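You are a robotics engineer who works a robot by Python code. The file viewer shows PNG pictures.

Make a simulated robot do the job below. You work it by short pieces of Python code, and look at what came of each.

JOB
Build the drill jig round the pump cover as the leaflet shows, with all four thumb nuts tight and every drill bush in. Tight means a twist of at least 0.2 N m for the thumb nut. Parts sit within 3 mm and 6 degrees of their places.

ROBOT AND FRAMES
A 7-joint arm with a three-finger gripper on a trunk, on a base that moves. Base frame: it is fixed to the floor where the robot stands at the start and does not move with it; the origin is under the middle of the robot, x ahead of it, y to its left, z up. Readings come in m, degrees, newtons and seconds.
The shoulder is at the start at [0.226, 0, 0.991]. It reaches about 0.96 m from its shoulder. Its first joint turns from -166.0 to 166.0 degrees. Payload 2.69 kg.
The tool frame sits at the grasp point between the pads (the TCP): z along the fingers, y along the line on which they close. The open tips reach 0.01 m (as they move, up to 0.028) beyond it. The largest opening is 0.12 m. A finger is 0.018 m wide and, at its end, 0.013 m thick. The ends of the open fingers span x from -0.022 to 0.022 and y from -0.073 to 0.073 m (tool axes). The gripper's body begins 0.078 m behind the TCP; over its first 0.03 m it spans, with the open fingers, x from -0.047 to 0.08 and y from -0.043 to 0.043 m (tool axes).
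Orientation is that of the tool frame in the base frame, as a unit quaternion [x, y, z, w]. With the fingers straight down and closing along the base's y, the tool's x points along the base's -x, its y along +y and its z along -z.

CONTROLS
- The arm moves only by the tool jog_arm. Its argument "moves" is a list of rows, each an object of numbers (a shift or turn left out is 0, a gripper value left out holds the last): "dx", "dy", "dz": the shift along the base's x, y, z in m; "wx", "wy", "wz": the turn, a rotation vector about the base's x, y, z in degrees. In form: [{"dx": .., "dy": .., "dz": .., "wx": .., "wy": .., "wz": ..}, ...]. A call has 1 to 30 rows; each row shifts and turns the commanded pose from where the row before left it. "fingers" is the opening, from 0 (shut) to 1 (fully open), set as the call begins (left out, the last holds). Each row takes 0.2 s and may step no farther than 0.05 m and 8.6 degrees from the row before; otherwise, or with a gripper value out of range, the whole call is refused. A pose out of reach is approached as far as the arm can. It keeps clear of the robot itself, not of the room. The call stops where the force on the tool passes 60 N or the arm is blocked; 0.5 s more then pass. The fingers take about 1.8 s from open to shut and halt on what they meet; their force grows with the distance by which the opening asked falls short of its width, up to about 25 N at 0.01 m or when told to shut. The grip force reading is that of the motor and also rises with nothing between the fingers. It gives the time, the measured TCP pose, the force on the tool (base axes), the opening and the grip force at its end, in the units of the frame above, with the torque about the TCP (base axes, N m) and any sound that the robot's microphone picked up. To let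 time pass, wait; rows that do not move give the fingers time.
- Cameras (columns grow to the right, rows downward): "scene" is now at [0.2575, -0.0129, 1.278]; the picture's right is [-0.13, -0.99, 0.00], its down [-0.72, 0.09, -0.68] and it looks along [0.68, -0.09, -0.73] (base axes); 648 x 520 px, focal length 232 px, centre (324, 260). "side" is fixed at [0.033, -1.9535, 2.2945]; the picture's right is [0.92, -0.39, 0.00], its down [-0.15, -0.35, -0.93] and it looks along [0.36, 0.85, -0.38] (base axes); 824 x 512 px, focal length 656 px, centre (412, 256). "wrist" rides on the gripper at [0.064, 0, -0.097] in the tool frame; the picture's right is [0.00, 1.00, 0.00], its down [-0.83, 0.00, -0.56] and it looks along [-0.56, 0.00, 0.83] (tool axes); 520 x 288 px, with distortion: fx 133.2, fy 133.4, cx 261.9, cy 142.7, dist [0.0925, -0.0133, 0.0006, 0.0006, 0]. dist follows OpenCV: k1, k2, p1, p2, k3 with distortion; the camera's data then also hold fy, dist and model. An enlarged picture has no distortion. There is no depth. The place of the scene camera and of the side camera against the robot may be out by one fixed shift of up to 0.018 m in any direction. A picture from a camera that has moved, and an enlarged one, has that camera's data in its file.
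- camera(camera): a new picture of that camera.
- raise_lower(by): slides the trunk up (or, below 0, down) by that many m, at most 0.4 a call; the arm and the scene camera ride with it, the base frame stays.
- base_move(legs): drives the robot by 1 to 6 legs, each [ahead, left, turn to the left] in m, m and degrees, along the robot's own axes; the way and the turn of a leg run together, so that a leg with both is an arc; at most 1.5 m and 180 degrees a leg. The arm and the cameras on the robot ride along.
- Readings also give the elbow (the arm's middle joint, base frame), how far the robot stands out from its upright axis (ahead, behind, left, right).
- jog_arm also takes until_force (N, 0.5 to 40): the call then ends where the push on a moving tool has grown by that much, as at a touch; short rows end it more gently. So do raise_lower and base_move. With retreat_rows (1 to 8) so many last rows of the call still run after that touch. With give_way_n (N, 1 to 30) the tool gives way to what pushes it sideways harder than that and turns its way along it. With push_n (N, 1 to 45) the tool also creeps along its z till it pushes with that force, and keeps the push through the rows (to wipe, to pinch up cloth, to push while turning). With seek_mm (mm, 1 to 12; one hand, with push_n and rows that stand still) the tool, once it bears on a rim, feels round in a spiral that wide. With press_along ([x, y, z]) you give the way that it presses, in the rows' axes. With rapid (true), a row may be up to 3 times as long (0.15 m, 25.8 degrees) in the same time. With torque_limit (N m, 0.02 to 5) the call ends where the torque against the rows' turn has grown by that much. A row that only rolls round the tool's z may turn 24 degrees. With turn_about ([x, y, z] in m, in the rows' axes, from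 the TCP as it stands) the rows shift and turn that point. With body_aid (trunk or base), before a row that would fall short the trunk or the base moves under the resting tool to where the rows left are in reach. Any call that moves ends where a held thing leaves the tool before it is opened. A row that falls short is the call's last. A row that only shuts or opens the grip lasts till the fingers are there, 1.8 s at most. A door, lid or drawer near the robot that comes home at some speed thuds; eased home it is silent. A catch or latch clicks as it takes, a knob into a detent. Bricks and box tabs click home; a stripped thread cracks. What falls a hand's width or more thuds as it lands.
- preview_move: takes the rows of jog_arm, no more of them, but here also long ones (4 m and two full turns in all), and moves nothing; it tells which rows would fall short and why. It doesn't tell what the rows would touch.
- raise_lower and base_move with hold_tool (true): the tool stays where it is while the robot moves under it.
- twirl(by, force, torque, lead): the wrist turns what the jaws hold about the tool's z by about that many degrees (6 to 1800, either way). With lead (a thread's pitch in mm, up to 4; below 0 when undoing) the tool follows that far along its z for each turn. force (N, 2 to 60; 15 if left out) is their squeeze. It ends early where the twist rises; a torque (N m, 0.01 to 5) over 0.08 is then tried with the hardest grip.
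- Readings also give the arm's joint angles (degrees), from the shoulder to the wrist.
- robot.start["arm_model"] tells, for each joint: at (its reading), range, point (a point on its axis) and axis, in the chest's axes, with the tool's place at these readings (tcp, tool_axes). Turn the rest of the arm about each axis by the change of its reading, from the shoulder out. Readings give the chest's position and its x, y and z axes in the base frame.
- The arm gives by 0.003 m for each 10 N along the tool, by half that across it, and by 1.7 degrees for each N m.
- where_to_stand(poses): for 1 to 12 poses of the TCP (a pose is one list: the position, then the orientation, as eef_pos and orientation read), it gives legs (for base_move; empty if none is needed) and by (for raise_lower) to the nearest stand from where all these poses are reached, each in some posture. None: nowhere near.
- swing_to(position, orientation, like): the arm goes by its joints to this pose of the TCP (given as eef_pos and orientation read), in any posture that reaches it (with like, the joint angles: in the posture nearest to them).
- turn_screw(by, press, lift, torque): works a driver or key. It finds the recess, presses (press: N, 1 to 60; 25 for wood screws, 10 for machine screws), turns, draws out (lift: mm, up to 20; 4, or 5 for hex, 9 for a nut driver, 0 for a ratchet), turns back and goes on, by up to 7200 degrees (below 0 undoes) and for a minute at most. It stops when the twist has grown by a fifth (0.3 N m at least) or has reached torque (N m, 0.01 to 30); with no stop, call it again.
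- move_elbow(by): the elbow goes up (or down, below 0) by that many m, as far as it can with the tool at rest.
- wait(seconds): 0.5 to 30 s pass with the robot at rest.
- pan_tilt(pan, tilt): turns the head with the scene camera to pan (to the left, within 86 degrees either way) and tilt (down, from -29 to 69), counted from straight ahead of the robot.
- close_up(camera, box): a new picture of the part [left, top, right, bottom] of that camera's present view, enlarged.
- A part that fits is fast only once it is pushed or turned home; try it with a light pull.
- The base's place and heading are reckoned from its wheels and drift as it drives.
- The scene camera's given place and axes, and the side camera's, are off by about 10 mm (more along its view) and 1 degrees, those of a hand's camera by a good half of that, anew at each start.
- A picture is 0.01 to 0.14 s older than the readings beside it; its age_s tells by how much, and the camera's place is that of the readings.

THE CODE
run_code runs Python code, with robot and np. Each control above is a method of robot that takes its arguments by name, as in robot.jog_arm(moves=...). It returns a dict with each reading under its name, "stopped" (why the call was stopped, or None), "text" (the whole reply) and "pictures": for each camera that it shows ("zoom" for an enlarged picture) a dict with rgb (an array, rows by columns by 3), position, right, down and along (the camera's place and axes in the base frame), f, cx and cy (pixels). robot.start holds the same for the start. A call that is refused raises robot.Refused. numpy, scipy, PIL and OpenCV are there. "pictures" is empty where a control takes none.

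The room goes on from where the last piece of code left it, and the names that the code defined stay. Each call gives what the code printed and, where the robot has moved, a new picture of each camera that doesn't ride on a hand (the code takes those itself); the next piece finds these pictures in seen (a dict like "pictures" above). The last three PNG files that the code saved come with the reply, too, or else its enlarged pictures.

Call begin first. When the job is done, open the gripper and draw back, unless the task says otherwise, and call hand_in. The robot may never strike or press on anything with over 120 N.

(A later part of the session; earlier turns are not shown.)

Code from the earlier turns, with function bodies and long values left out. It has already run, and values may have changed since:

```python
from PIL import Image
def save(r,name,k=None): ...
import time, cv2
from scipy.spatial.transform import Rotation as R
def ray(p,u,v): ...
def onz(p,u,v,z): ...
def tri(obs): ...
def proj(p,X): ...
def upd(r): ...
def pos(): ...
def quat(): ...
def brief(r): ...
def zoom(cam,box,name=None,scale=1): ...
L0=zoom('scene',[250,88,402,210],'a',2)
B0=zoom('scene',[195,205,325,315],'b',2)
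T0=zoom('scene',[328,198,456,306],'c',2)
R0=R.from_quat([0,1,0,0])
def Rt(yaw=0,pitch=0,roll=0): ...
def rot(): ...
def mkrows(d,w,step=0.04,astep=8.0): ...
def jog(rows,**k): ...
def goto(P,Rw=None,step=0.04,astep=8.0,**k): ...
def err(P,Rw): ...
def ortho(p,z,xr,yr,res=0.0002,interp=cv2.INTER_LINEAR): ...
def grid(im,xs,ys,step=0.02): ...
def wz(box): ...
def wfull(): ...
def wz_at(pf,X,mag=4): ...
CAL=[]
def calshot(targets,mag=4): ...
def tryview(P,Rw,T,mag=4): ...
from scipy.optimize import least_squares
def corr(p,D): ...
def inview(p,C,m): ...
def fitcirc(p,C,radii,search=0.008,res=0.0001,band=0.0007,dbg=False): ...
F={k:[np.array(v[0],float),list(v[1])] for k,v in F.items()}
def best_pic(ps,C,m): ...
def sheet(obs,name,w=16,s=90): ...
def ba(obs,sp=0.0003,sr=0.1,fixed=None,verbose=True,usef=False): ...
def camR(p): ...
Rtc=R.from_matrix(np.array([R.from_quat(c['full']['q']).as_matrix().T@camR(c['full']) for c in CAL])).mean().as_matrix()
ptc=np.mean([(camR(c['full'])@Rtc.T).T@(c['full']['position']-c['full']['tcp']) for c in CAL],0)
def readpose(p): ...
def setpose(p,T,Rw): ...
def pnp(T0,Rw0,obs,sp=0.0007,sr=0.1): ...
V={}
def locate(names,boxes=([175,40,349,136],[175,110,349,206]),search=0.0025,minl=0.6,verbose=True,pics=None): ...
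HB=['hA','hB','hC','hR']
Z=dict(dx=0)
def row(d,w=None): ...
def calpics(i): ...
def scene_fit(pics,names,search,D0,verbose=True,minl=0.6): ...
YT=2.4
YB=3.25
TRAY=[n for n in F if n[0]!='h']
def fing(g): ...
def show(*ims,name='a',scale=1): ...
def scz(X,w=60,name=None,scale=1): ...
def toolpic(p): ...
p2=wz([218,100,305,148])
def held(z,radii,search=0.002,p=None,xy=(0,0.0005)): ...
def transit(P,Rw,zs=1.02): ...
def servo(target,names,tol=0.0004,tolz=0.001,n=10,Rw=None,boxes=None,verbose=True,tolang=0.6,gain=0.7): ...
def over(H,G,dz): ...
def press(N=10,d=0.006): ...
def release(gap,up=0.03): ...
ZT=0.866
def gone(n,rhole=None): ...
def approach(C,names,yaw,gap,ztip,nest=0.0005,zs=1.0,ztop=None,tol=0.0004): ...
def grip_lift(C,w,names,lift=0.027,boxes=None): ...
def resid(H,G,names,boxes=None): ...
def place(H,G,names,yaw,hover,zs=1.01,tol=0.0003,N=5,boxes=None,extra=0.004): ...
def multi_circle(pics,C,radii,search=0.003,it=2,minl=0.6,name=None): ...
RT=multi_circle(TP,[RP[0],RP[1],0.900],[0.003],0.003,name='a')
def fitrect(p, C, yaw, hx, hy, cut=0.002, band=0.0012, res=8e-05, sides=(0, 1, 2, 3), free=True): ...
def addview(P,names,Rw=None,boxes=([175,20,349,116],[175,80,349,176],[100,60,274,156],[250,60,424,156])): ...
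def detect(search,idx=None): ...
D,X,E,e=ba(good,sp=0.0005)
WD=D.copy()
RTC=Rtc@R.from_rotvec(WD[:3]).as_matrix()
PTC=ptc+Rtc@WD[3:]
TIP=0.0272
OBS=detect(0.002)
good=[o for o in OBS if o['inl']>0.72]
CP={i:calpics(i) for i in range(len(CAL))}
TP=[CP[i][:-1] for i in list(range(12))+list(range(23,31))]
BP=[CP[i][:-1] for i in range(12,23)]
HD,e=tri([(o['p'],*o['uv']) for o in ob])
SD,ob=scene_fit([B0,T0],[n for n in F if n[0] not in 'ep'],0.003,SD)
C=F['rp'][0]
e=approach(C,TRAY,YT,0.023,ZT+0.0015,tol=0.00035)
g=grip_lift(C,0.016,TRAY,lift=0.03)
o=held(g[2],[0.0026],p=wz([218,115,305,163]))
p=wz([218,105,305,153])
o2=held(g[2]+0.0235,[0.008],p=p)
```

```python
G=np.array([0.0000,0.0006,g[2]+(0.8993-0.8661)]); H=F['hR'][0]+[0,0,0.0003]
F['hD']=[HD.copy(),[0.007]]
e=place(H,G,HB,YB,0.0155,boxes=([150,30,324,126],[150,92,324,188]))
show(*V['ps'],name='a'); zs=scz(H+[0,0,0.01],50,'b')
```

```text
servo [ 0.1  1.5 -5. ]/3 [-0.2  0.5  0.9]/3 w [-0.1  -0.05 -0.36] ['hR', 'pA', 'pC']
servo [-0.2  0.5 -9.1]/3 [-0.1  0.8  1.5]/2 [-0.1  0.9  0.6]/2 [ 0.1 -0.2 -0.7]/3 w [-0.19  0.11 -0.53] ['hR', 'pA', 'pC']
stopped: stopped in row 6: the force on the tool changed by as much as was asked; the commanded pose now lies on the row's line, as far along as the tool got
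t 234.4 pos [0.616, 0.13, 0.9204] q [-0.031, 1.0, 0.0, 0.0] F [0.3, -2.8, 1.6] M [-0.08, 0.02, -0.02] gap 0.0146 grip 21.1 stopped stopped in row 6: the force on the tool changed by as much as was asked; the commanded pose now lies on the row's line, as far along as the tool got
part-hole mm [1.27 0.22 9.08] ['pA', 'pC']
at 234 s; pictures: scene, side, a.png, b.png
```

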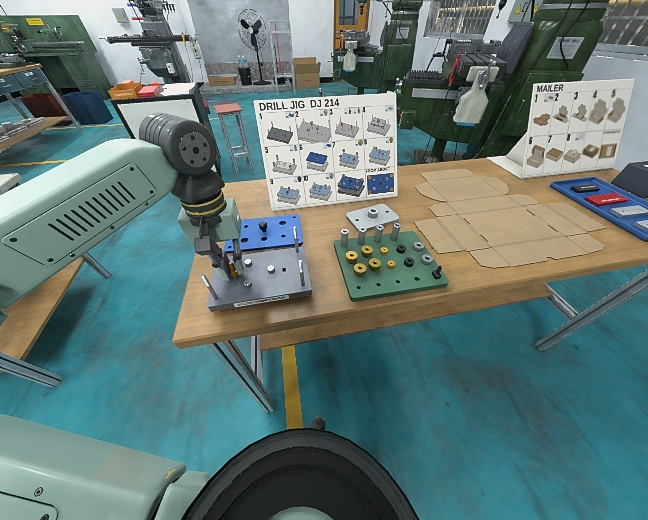

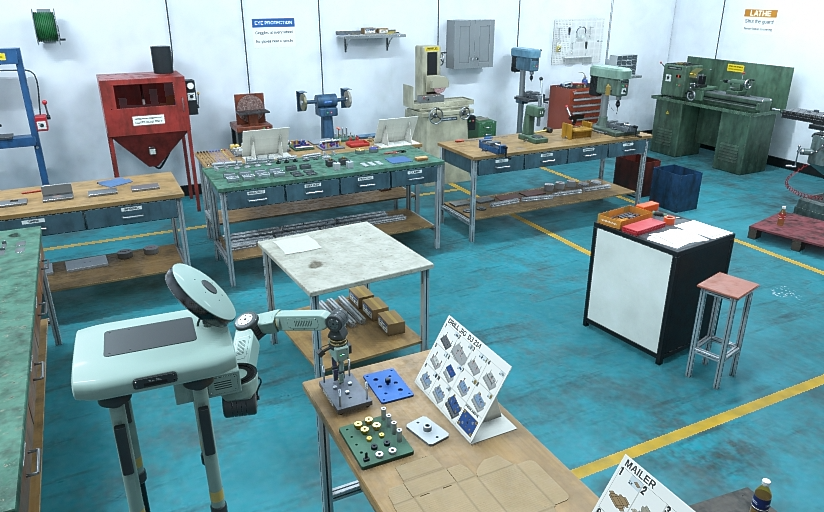

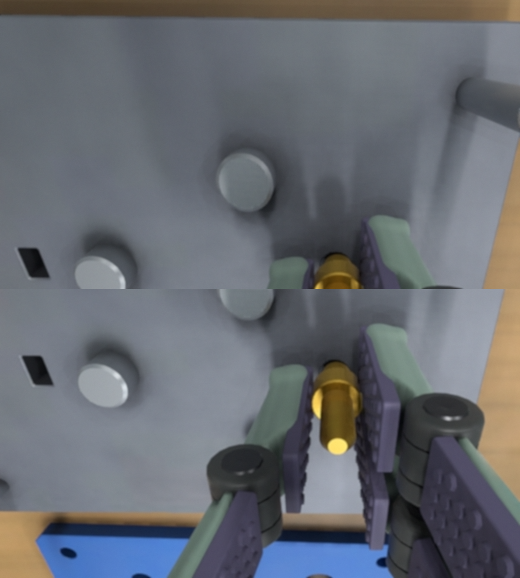

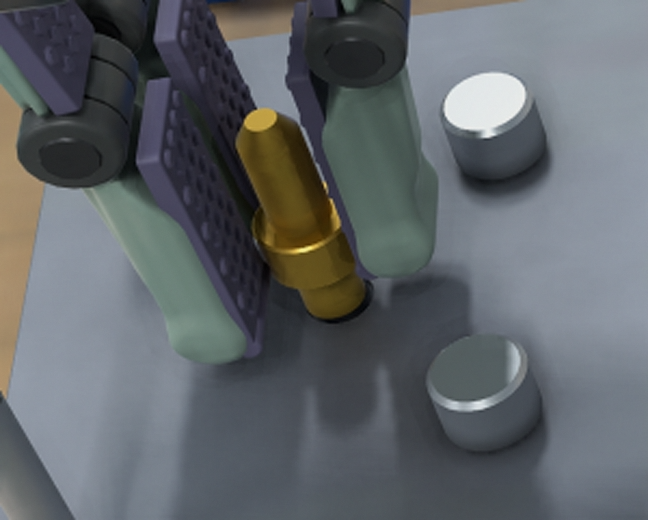

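```python
RECT={'hD':(YB,0.0055,0.00355)}
def locate(names,boxes=([175,40,349,136],[175,110,349,206]),search=0.0025,minl=0.6,verbose=True,pics=None):
    ps=pics or [wz(b) for b in boxes]; T,Rw=T0,Rw0=readpose(ps[0])
    for rnd in range(2):
        qs=[setpose(p,T,Rw) for p in ps]; obs=[]
        for n in names:
            C,rad=F[n]
            if (n in RECT)!=(rnd==1) and rnd==0: continue
            p=best_pic(qs,C,max(rad)+0.001)
            if p is None: continue
            if n in RECT:
                try: o=fitrect(p,C,*RECT[n],cut=0.001,band=0.0015)
                except Exception: continue
                if o['inl']<0.85: continue
            else: o=fitcirc(p,C,rad,search if rnd==0 else 0.0015,res=0.00012,dbg=True)
            if o is None or o['inl']<minl: continue
            o.update(n=n,w=WT.get(n,1),xy=np.array([(o['uv'][0]-p['cx'])/p['f'],(o['uv'][1]-p['cy'])/p['f']])); obs.append(o)
        if obs: T,Rw,e=pnp(T0,Rw0,obs)
        else: e=np.zeros(0)
        if not any(n in RECT for n in names): break
    V.update(T=T,R=Rw,obs=obs,ps=[setpose(p,T,Rw) for p in ps],raw=ps,T0=T0,R0=Rw0,e=e)
    if verbose: print('vis',T*1000,'vis-read',((T-T0)*1000).round(2),'ang',(R.from_matrix(Rw)*R0.inv()).as_rotvec(degrees=True).round(2),{o['n']:round(float(x)*1000,2) for o,x in zip(obs,e)})
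    return T,Rw
WT={'pA':0.3,'pB':0.3,'pC':0.3}
def pnp(T0,Rw0,obs,sp=0.0007,sr=0.1):
    Xw=np.array([F[o['n']][0] for o in obs]); xy=np.array([o['xy'] for o in obs]); w=np.array([o.get('w',1) for o in obs])[:,None]
    def res(x):
        Rw=R.from_rotvec(x[:3]).as_matrix()@Rw0; v=(Xw-(T0+x[3:]+Rw@PTC))@(Rw@RTC)
        return (v[:,:2]/v[:,2:]-xy)*v[:,2:]
    def fun(x):
        e=(res(x)*w).ravel()/0.00007; e=np.sign(e)*np.sqrt(4*np.log1p(e*e/4))
        return np.r_[e,x[:3]/np.radians(sr),x[3:]/sp]
    s=least_squares(lambda x:np.r_[(res(x)*w).ravel()/0.0003,x[:3]/np.radians(sr),x[3:]/sp],np.zeros(6),x_scale=0.001)
    s=least_squares(fun,s.x,x_scale=0.001)
    return T0+s.x[3:],R.from_rotvec(s.x[:3]).as_matrix()@Rw0,np.linalg.norm(res(s.x),axis=1)
HB.append('hD'); bx=([150,30,324,126],[150,92,324,188])
resid(H,G,HB,bx); print(V['e']*1000)
r=jog([row([-0.0003,-0.0008,0]),Z,Z,Z]); brief(r); resid(H,G,HB,bx)
r=jog([row([0,0,-0.0015])]*9,until_force=7); brief(r); resid(H,G,HB,bx)
zs=scz(H+[0,0,0.01],50,'b')
```

```text
part-hole mm [0.75 0.42 9.49] ['pA', 'pC', 'hD']
[0.5069 0.1237 0.0212]
t 235.2 pos [0.616, 0.1298, 0.9206] q [-0.032, 0.999, 0.004, 0.001] F [0.4, -0.5, 1.0] M [-0.04, -0.02, 0.0] gap 0.0146 grip 21.4 stopped None
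part-hole mm [ 0.75  0.71 10.1 ] ['pA', 'pC', 'hD']
stopped: stopped in row 9: the force on the tool changed by as much as was asked; the commanded pose now lies on the row's line, as far along as the tool got
t 237.8 pos [0.6139, 0.1315, 0.9083] q [-0.032, 0.999, 0.004, 0.001] F [0.6, -0.3, 0.0] M [-0.05, 0.0, -0.01] gap 0.0146 grip 22.0 stopped stopped in row 9: the force on the tool changed by as much as was asked; the commanded pose now lies on the row's line, as far along as the tool got
part-hole mm [-0.94  0.41 -1.14] ['hR', 'pA', 'pC']
at 238 s; pictures: scene, side, b.png
```

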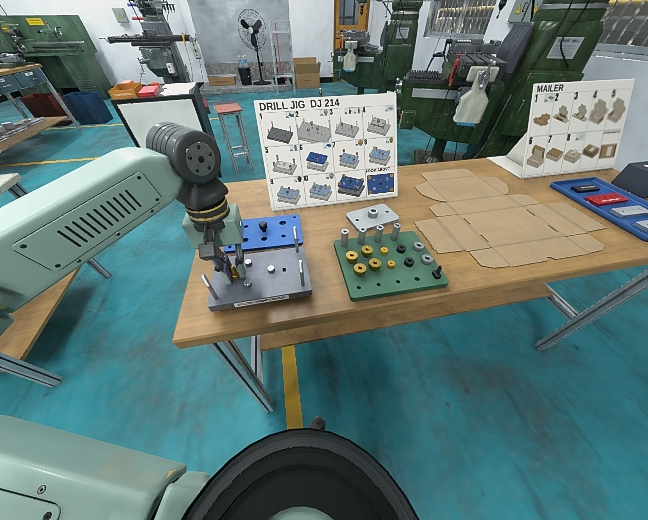

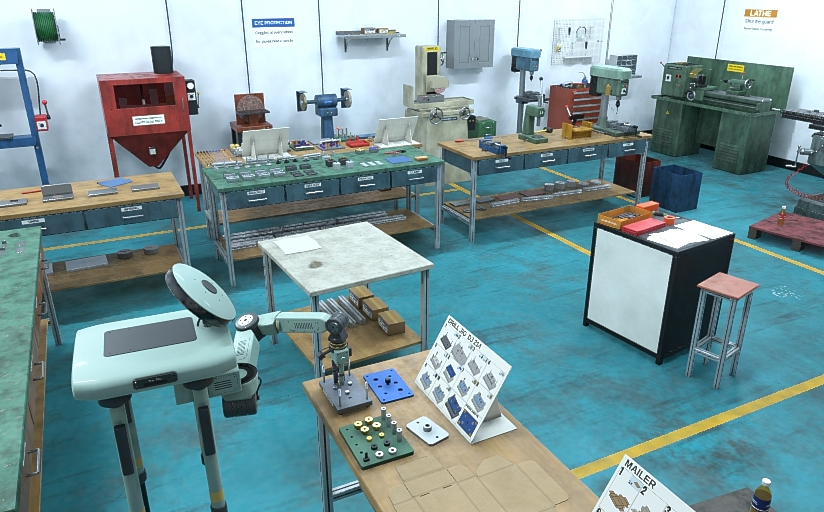

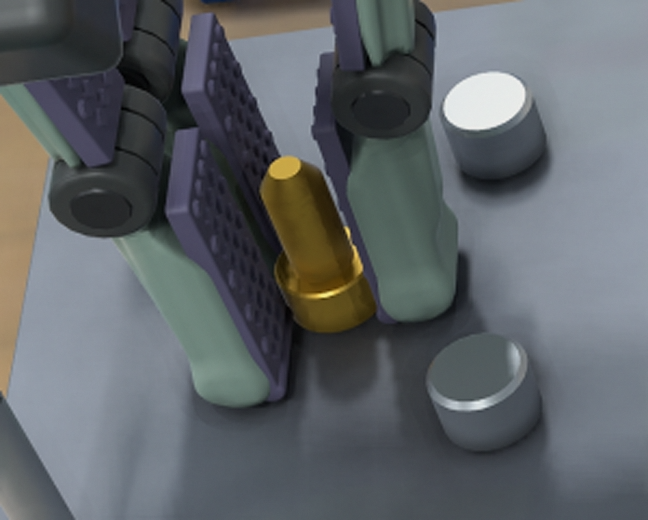

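```python
press(); release(0.023,0.05)
HB.remove('hR'); F['pR']=[F['hR'][0]+[0,0,0.0335],[0.0026]]; HB.append('pR')
dvec=(F['ebt3'][0]-F['ebt1'][0])/2; dvec[2]=0
DP=F['ebt3'][0]+2*dvec; DP[2]=0.876; print(DP)
ob=[]
for ps in TP:
    p=best_pic(ps,DP,0.012)
    if p is None: continue
    v=p['position']-DP; sides=(1 if v[0]>0 else 0, 3 if v[1]>0 else 2)
    try: o=fitrect(p,DP,YT,0.01,0.007,0.003,sides=(0,1,2,3),band=0.0008)
    except Exception as ex: continue
    print((o['X']*1000).round(1),round(o['yaw'],1),(o['h']*2000).round(1),round(o['inl'],2),v.round(2)); ob.append(o)
sheet(ob,'a',w=6,s=200)
e=approach(DP,TRAY,90+YT,0.029,ZT+0.0015,nest=0,ztop=0.9,tol=0.00035)
show(V['ps'][0],name='b',scale=2)
```

```text
stopped: stopped in row 6: the force on the tool changed by as much as was asked; the commanded pose now lies on the row's line, as far along as the tool got
[ 0.5678 -0.3118  0.876 ]
[ 567.7 -311.8  876. ] 3.4 [20.  12.7] 0.77 [-0.07  0.1   0.25]
[ 567.5 -312.3  876. ] 4.3 [20.2 13.7] 0.63 [-0.03  0.1   0.2 ]
[ 567.8 -311.6  876. ] 3.1 [19.8 12.7] 0.77 [-0.01  0.18  0.22]
[ 568.  -311.4  876. ] 2.4 [19.7 13.7] 0.87 [0.13 0.03 0.22]
[ 568.2 -311.7  876. ] 3.5 [19.7 12.7] 0.83 [0.15 0.1  0.22]
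[ 567.9 -311.9  876. ] 3.9 [19.8 12.7] 0.9 [0.08 0.1  0.24]
[ 567.6 -311.6  876. ] 3.8 [20.  12.9] 0.72 [-0.03  0.18  0.22]
[ 567.7 -311.7  876. ] 3.6 [19.7 12.7] 0.88 [-0.11  0.1   0.2 ]
[ 567.7 -311.9  876. ] 3.7 [19.9 12.7] 0.78 [-0.01  0.1   0.24]
[ 567.3 -312.1  876. ] 4.2 [20.3 13.5] 0.5 [-0.05  0.19  0.3 ]
[ 568.  -312.1  876. ] 1.1 [20.  13.4] 0.77 [-0.05  0.01  0.3 ]
[ 567.8 -311.9  876. ] 3.7 [20.1 12.7] 0.87 [-0.    0.05  0.17]
[ 567.7 -312.1  876. ] 2.9 [19.9 13.4] 0.67 [-0.05  0.11  0.16]
[ 567.9 -311.8  876. ] 4.3 [20.1 12.6] 0.73 [-0.07  0.04  0.17]
servo [  1.2   0.7 -17.3]/8 [ 1.3 -0.1  0.7]/6 [-0.7  0.2  0.8]/6 w [0.31 0.1  0.31] ['sb2', 'mb2', 'lb1', 'ebt2', 'ebt3', 'erp']
servo [-1.1 -1.3 -2.3]/3 [-0.8 -0.2 -0.4]/3 [ 0.3 -0.3 -1.5]/3 [-0.9 -0.4  0. ]/3 [ 0.  -0.5  0.2]/3 [0.4 0.7 0.1]/2 [0.3 0.6 0. ]/3 [-0.1 -0.6  0.2]/3 [ 0.  -0.5  0.2]/3 [-0.7  0.7  0.3]/3 [ 0.4  0.8 -0.4]/3 w [0.25 0.19 0.39] ['lb1', 'ebt3', 'erp']
at 256 s; pictures: scene, side, a.png, b.png
```

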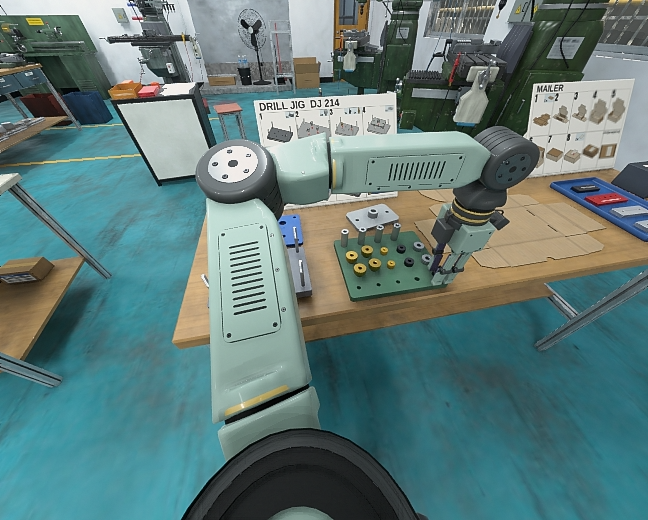

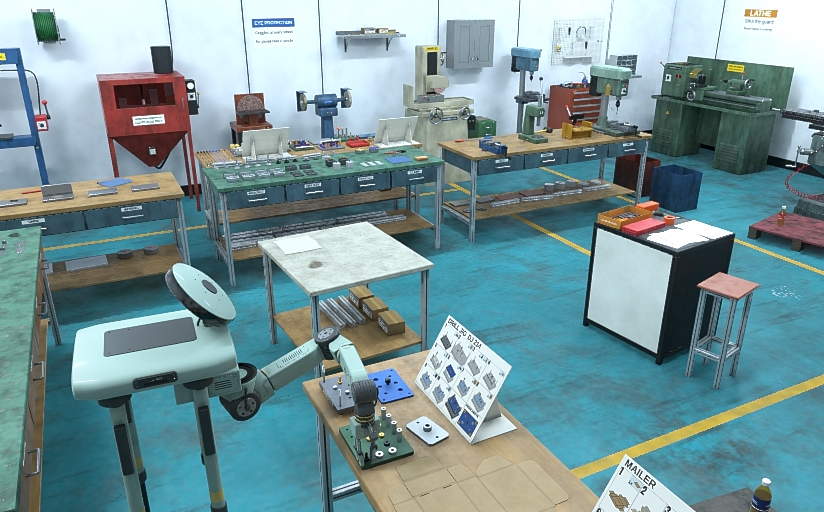

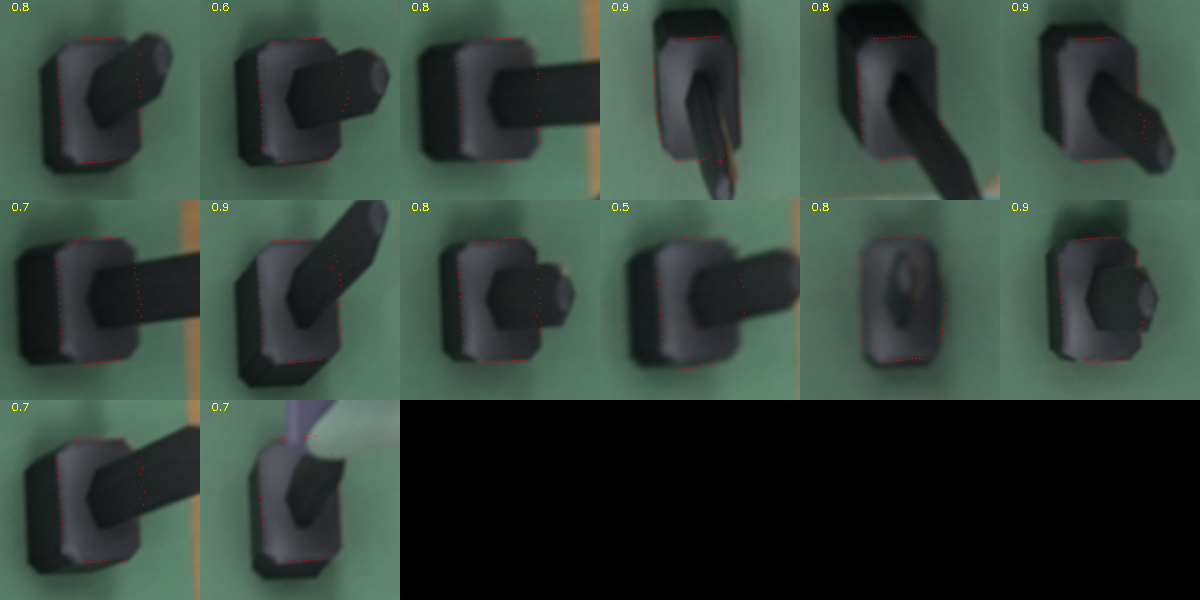

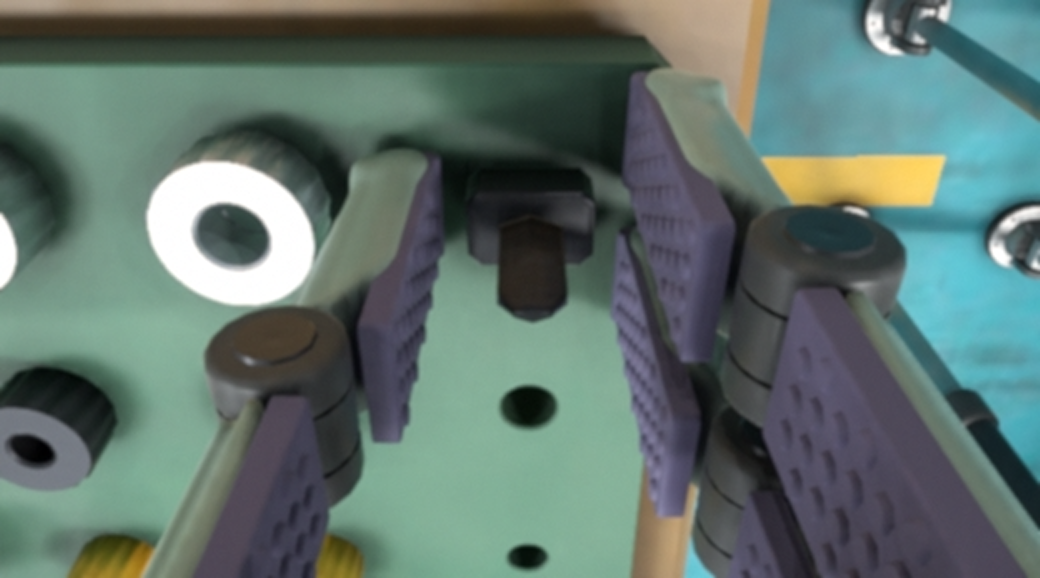

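```python
e=servo([DP[0],DP[1],ZT+0.002+TIP],TRAY,Rw=Rt(93.3),tol=0.0003,tolz=0.0008,n=20,tolang=0.5)
assert np.hypot(*e[:2])<0.0005
g=grip_lift(DP,0.020,TRAY,lift=0.03)
p=wz([218,105,305,153])
o=fitrect(toolpic(p),[g[0],g[1],g[2]],0,0.0065,0.01,0.0025,band=0.0008); print(o['X']*1000,o['yaw'],o['h']*2000,o['inl'])
show(p,name='a',scale=2); show(o['im'],name='b',scale=1.5)
```

```text
servo [0.4 0.8 0.1]/3 [-0.7 -0.2  0. ]/3 [-0.8 -0.3  0. ]/3 [ 0.2 -0.3 -0.2]/3 [0.4 0.7 0. ]/3 [0.3 0.6 0.8]/3 [ 0.2 -0.3  0.8]/3 [ 0.3 -0.4  0. ]/3 [-0.6  0.8 -0.1]/3 [-0.7 -0.3 -0.2]/3 [ 0.3 -0.3 -0.1]/3 [ 1.3 -0.5  0. ]/3 [-0.3 -0.3 -0.2]/3 [-0.3 -0.3 -0.2]/3 [ 1.   0.7 -0. ]/3 [-0.1  0.  -0.2]/3 w [-0.16  0.12 -0.28] ['lb1', 'ebt3', 'erp']
t 265.0 pos [0.5667, -0.3119, 0.8961] q [0.729, -0.684, 0.0, -0.003] F [0.2, -0.6, -0.5] M [0.0, -0.03, 0.02] gap 0.0199 grip 24.0 stopped None
part top in tool [-0.1804  0.015  19.3773]
t 267.6 pos [0.5687, -0.3112, 0.9264] q [0.729, -0.685, 0.001, -0.002] F [-0.4, 0.1, 0.3] M [-0.03, 0.0, 0.0] gap 0.0199 grip 24.8 stopped None
[ 0.018  -0.1918 19.3773] 1.1707735374587531 [13.0653 19.7402] 0.75
at 268 s; pictures: scene, side, a.png, b.png
```

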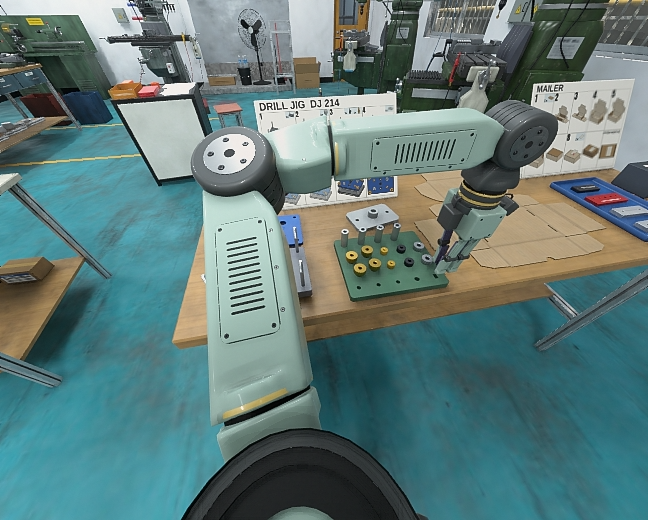

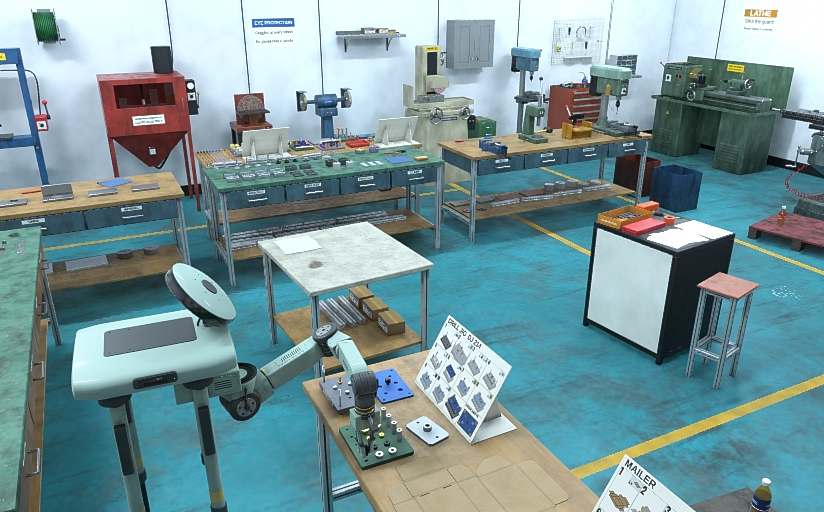

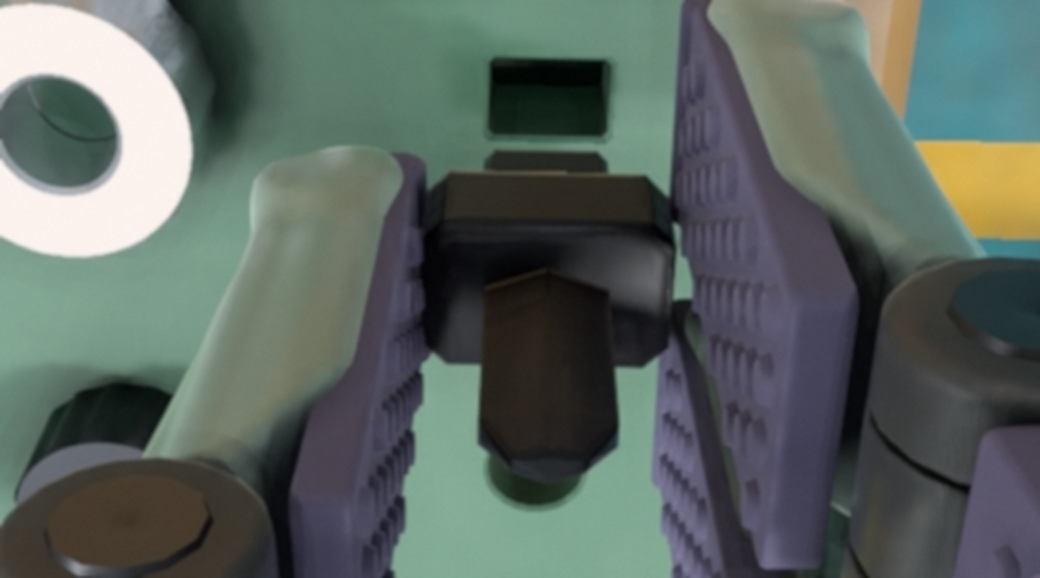

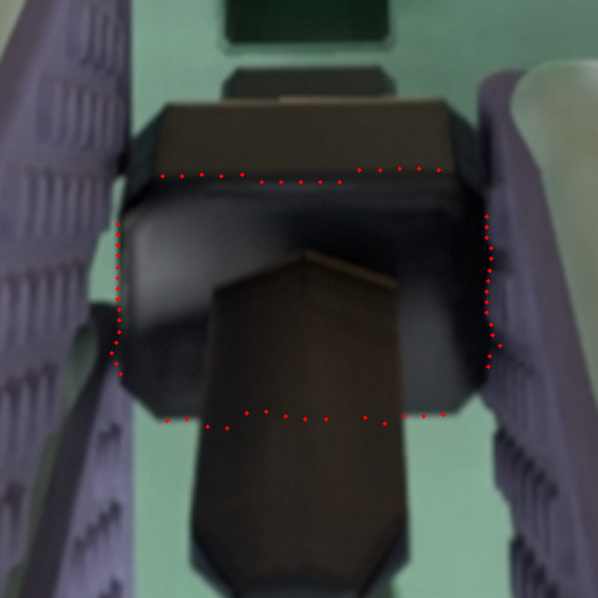

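```python
G=np.array([0.0,-0.0002,g[2]+0.010]); H=np.array([HD[0],HD[1],0.8808]); Rw=Rt(94.2)
P=H-Rw.apply(G)
transit(P+[0,0,0.034],Rw,1.015)
servo(over(H,G,0.028),HB,Rw=Rw,tol=0.0007,tolz=0.002,tolang=0.5); print(V['e']*1000)
show(*V['ps'],name='a',scale=2)
e=servo(over(H,G,0.0135),HB,Rw=Rw,tol=0.0003,tolz=0.0008,n=14,tolang=0.5); print(V['e']*1000)
show(*V['ps'],name='b',scale=2); zs=scz(H+[0,0,0.01],50,'c')
```

```text
servo [-1.4  1.3 -4.4]/1 [-1.5  0.5 -1.1]/1 [ 0.1  0.1 -1.3]/1 w [ 0.15 -0.1   0.19] ['hD']
[0.0152]
servo [  0.1   0.1 -15.8]/1 [ 0.1  0.1 -0. ]/1 w [ 0.09 -0.18  0.17] ['pC']
[0.1419]
at 274 s; pictures: scene, side, a.png, b.png, c.png
```

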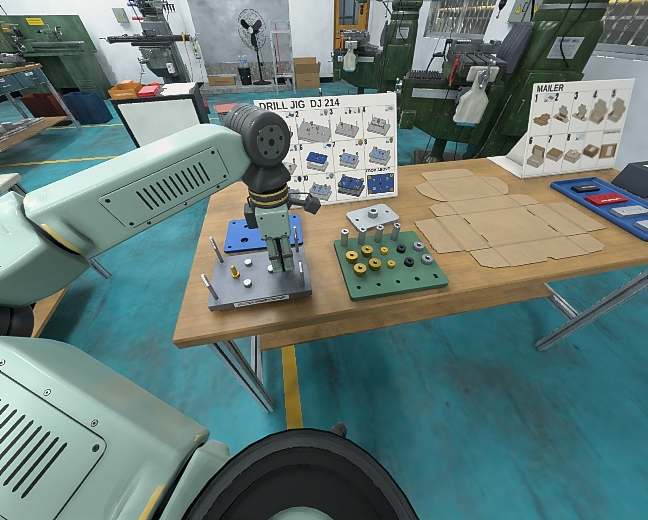

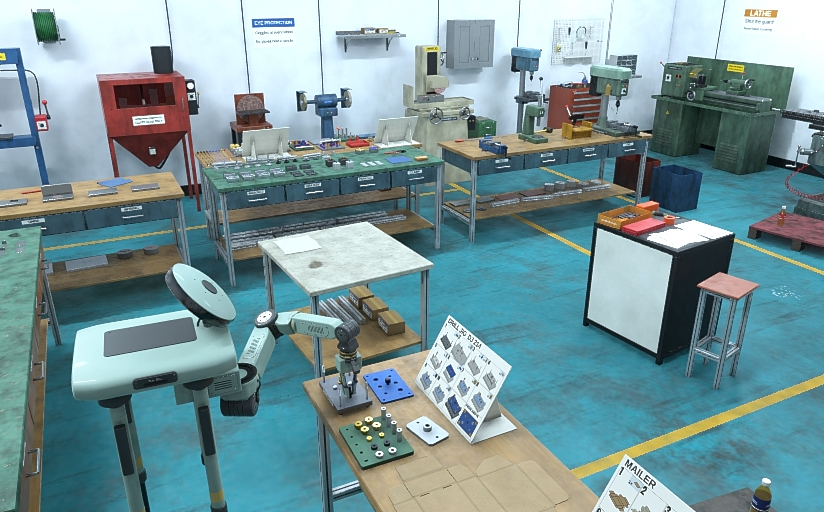

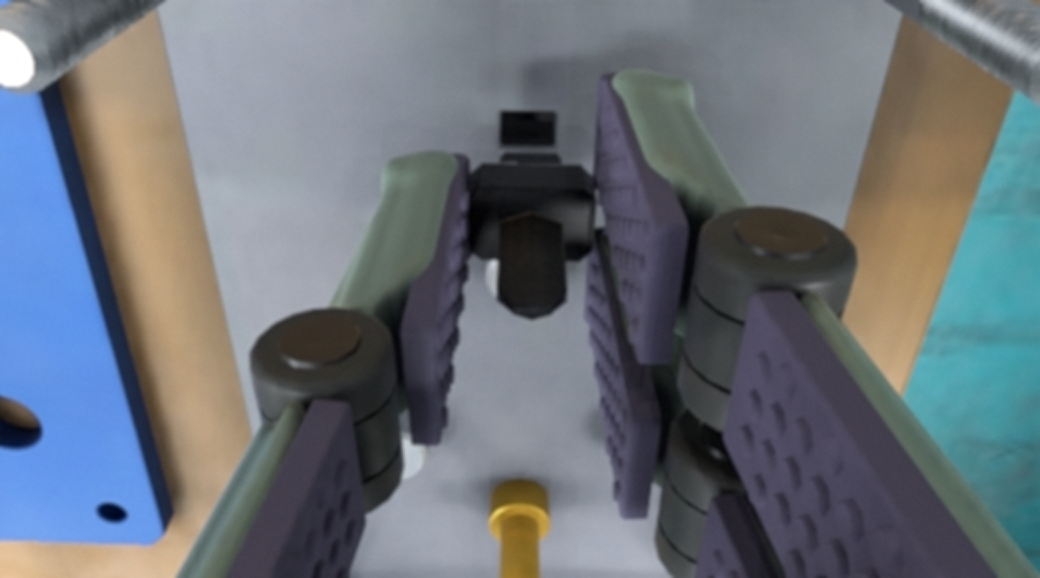

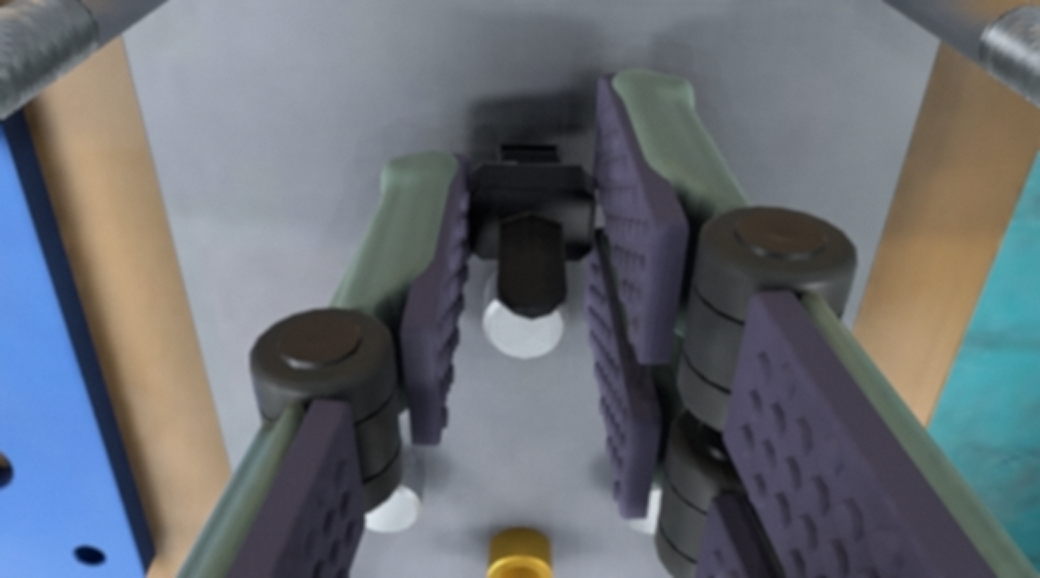

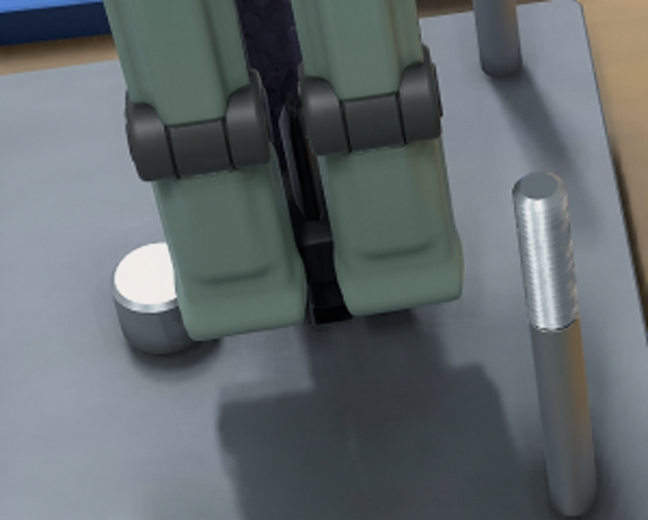

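```python
r=jog(mkrows([0,0,-0.018],[0,0,0],0.002),until_force=5); brief(r); e=resid(H,G,HB,([175,92,349,188],[175,140,349,236]))
show(*V['ps'],name='b',scale=1.5); zs=scz(H+[0,0,0.01],50,'c')
```

```text
stopped: stopped in row 9: the force on the tool changed by as much as was asked; the commanded pose now lies on the row's line, as far along as the tool got
t 276.4 pos [0.6217, 0.0268, 0.9089] q [0.732, -0.681, 0.001, -0.001] F [0.4, 0.0, 0.1] M [0.04, -0.04, 0.0] gap 0.0199 grip 24.1 stopped stopped in row 9: the force on the tool changed by as much as was asked; the commanded pose now lies on the row's line, as far along as the tool got
part-hole mm [ 0.01  0.32 -0.61] ['pB', 'pC', 'pR']
at 276 s; pictures: scene, side, b.png, c.png
```

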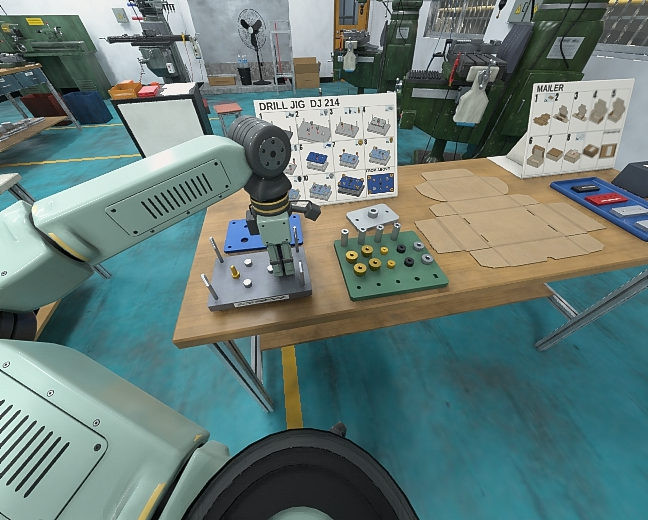

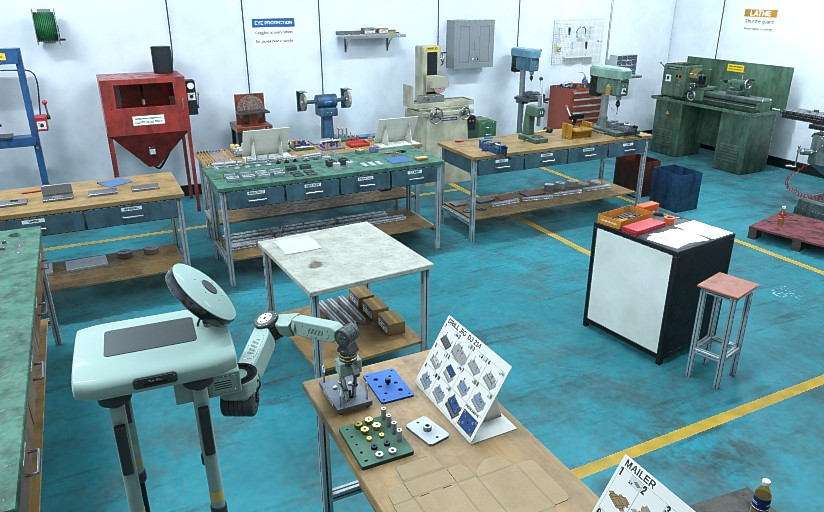

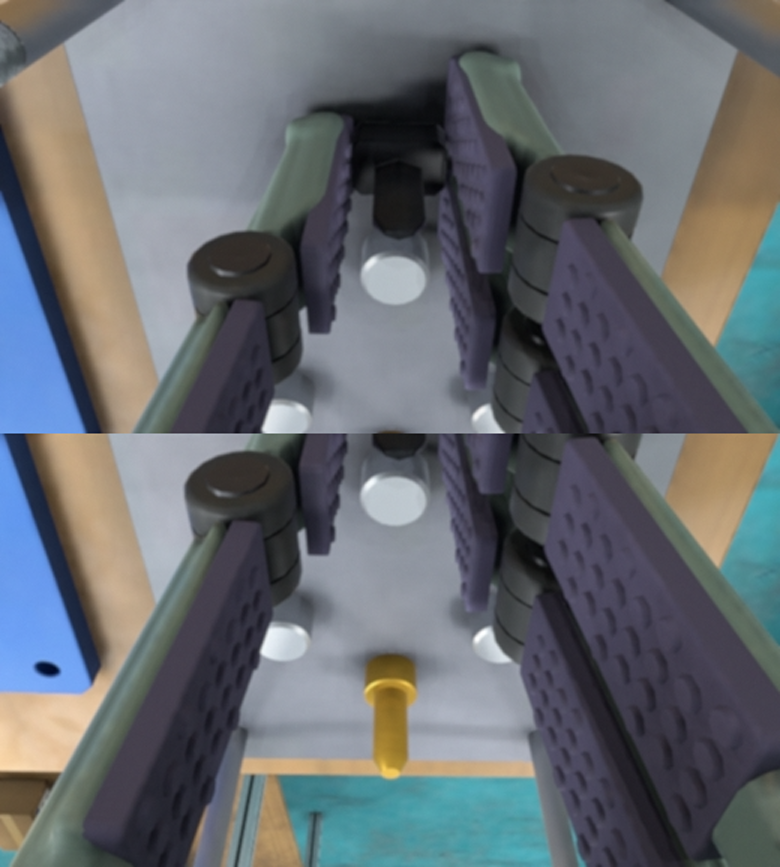

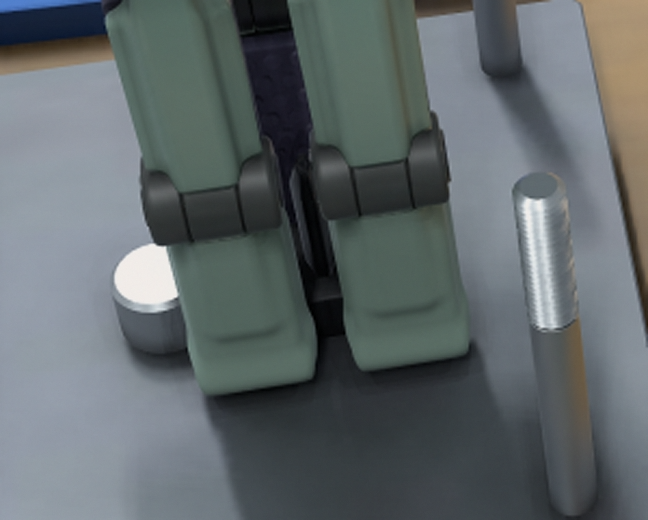

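```python
press(); release(0.027,0.105)
HB.remove('hD')
goto([0.60,0.08,1.03],Rt(0))
zs=scz([0.617,0.08,0.9],100,'c',1.5)
Tc=corr(T0,SD); Lc=corr(L0,SD); Bc=corr(B0,SD)
ZB=0.851
print('leaflet foot',onz(Lc,1258/2,925/2,ZB),onz(Lc,188/2,1045/2,ZB))
zc=scz([0.815,-0.23,0.87],60,'b',1.5); zc=corr(zc,SD)
im,xs,ys=ortho(zc,0.863,(0.74,0.89),(-0.32,-0.14),0.00018,cv2.INTER_CUBIC); Image.fromarray(grid(im,xs,ys,0.01)).save('a.png')
```

```text
stopped: stopped in row 5: the force on the tool changed by as much as was asked; the commanded pose now lies on the row's line, as far along as the tool got
leaflet foot [ 0.9299 -0.3583  0.851 ] [0.905  0.0642 0.851 ]
at 283 s; pictures: scene, side, c.png, b.png, a.png
```

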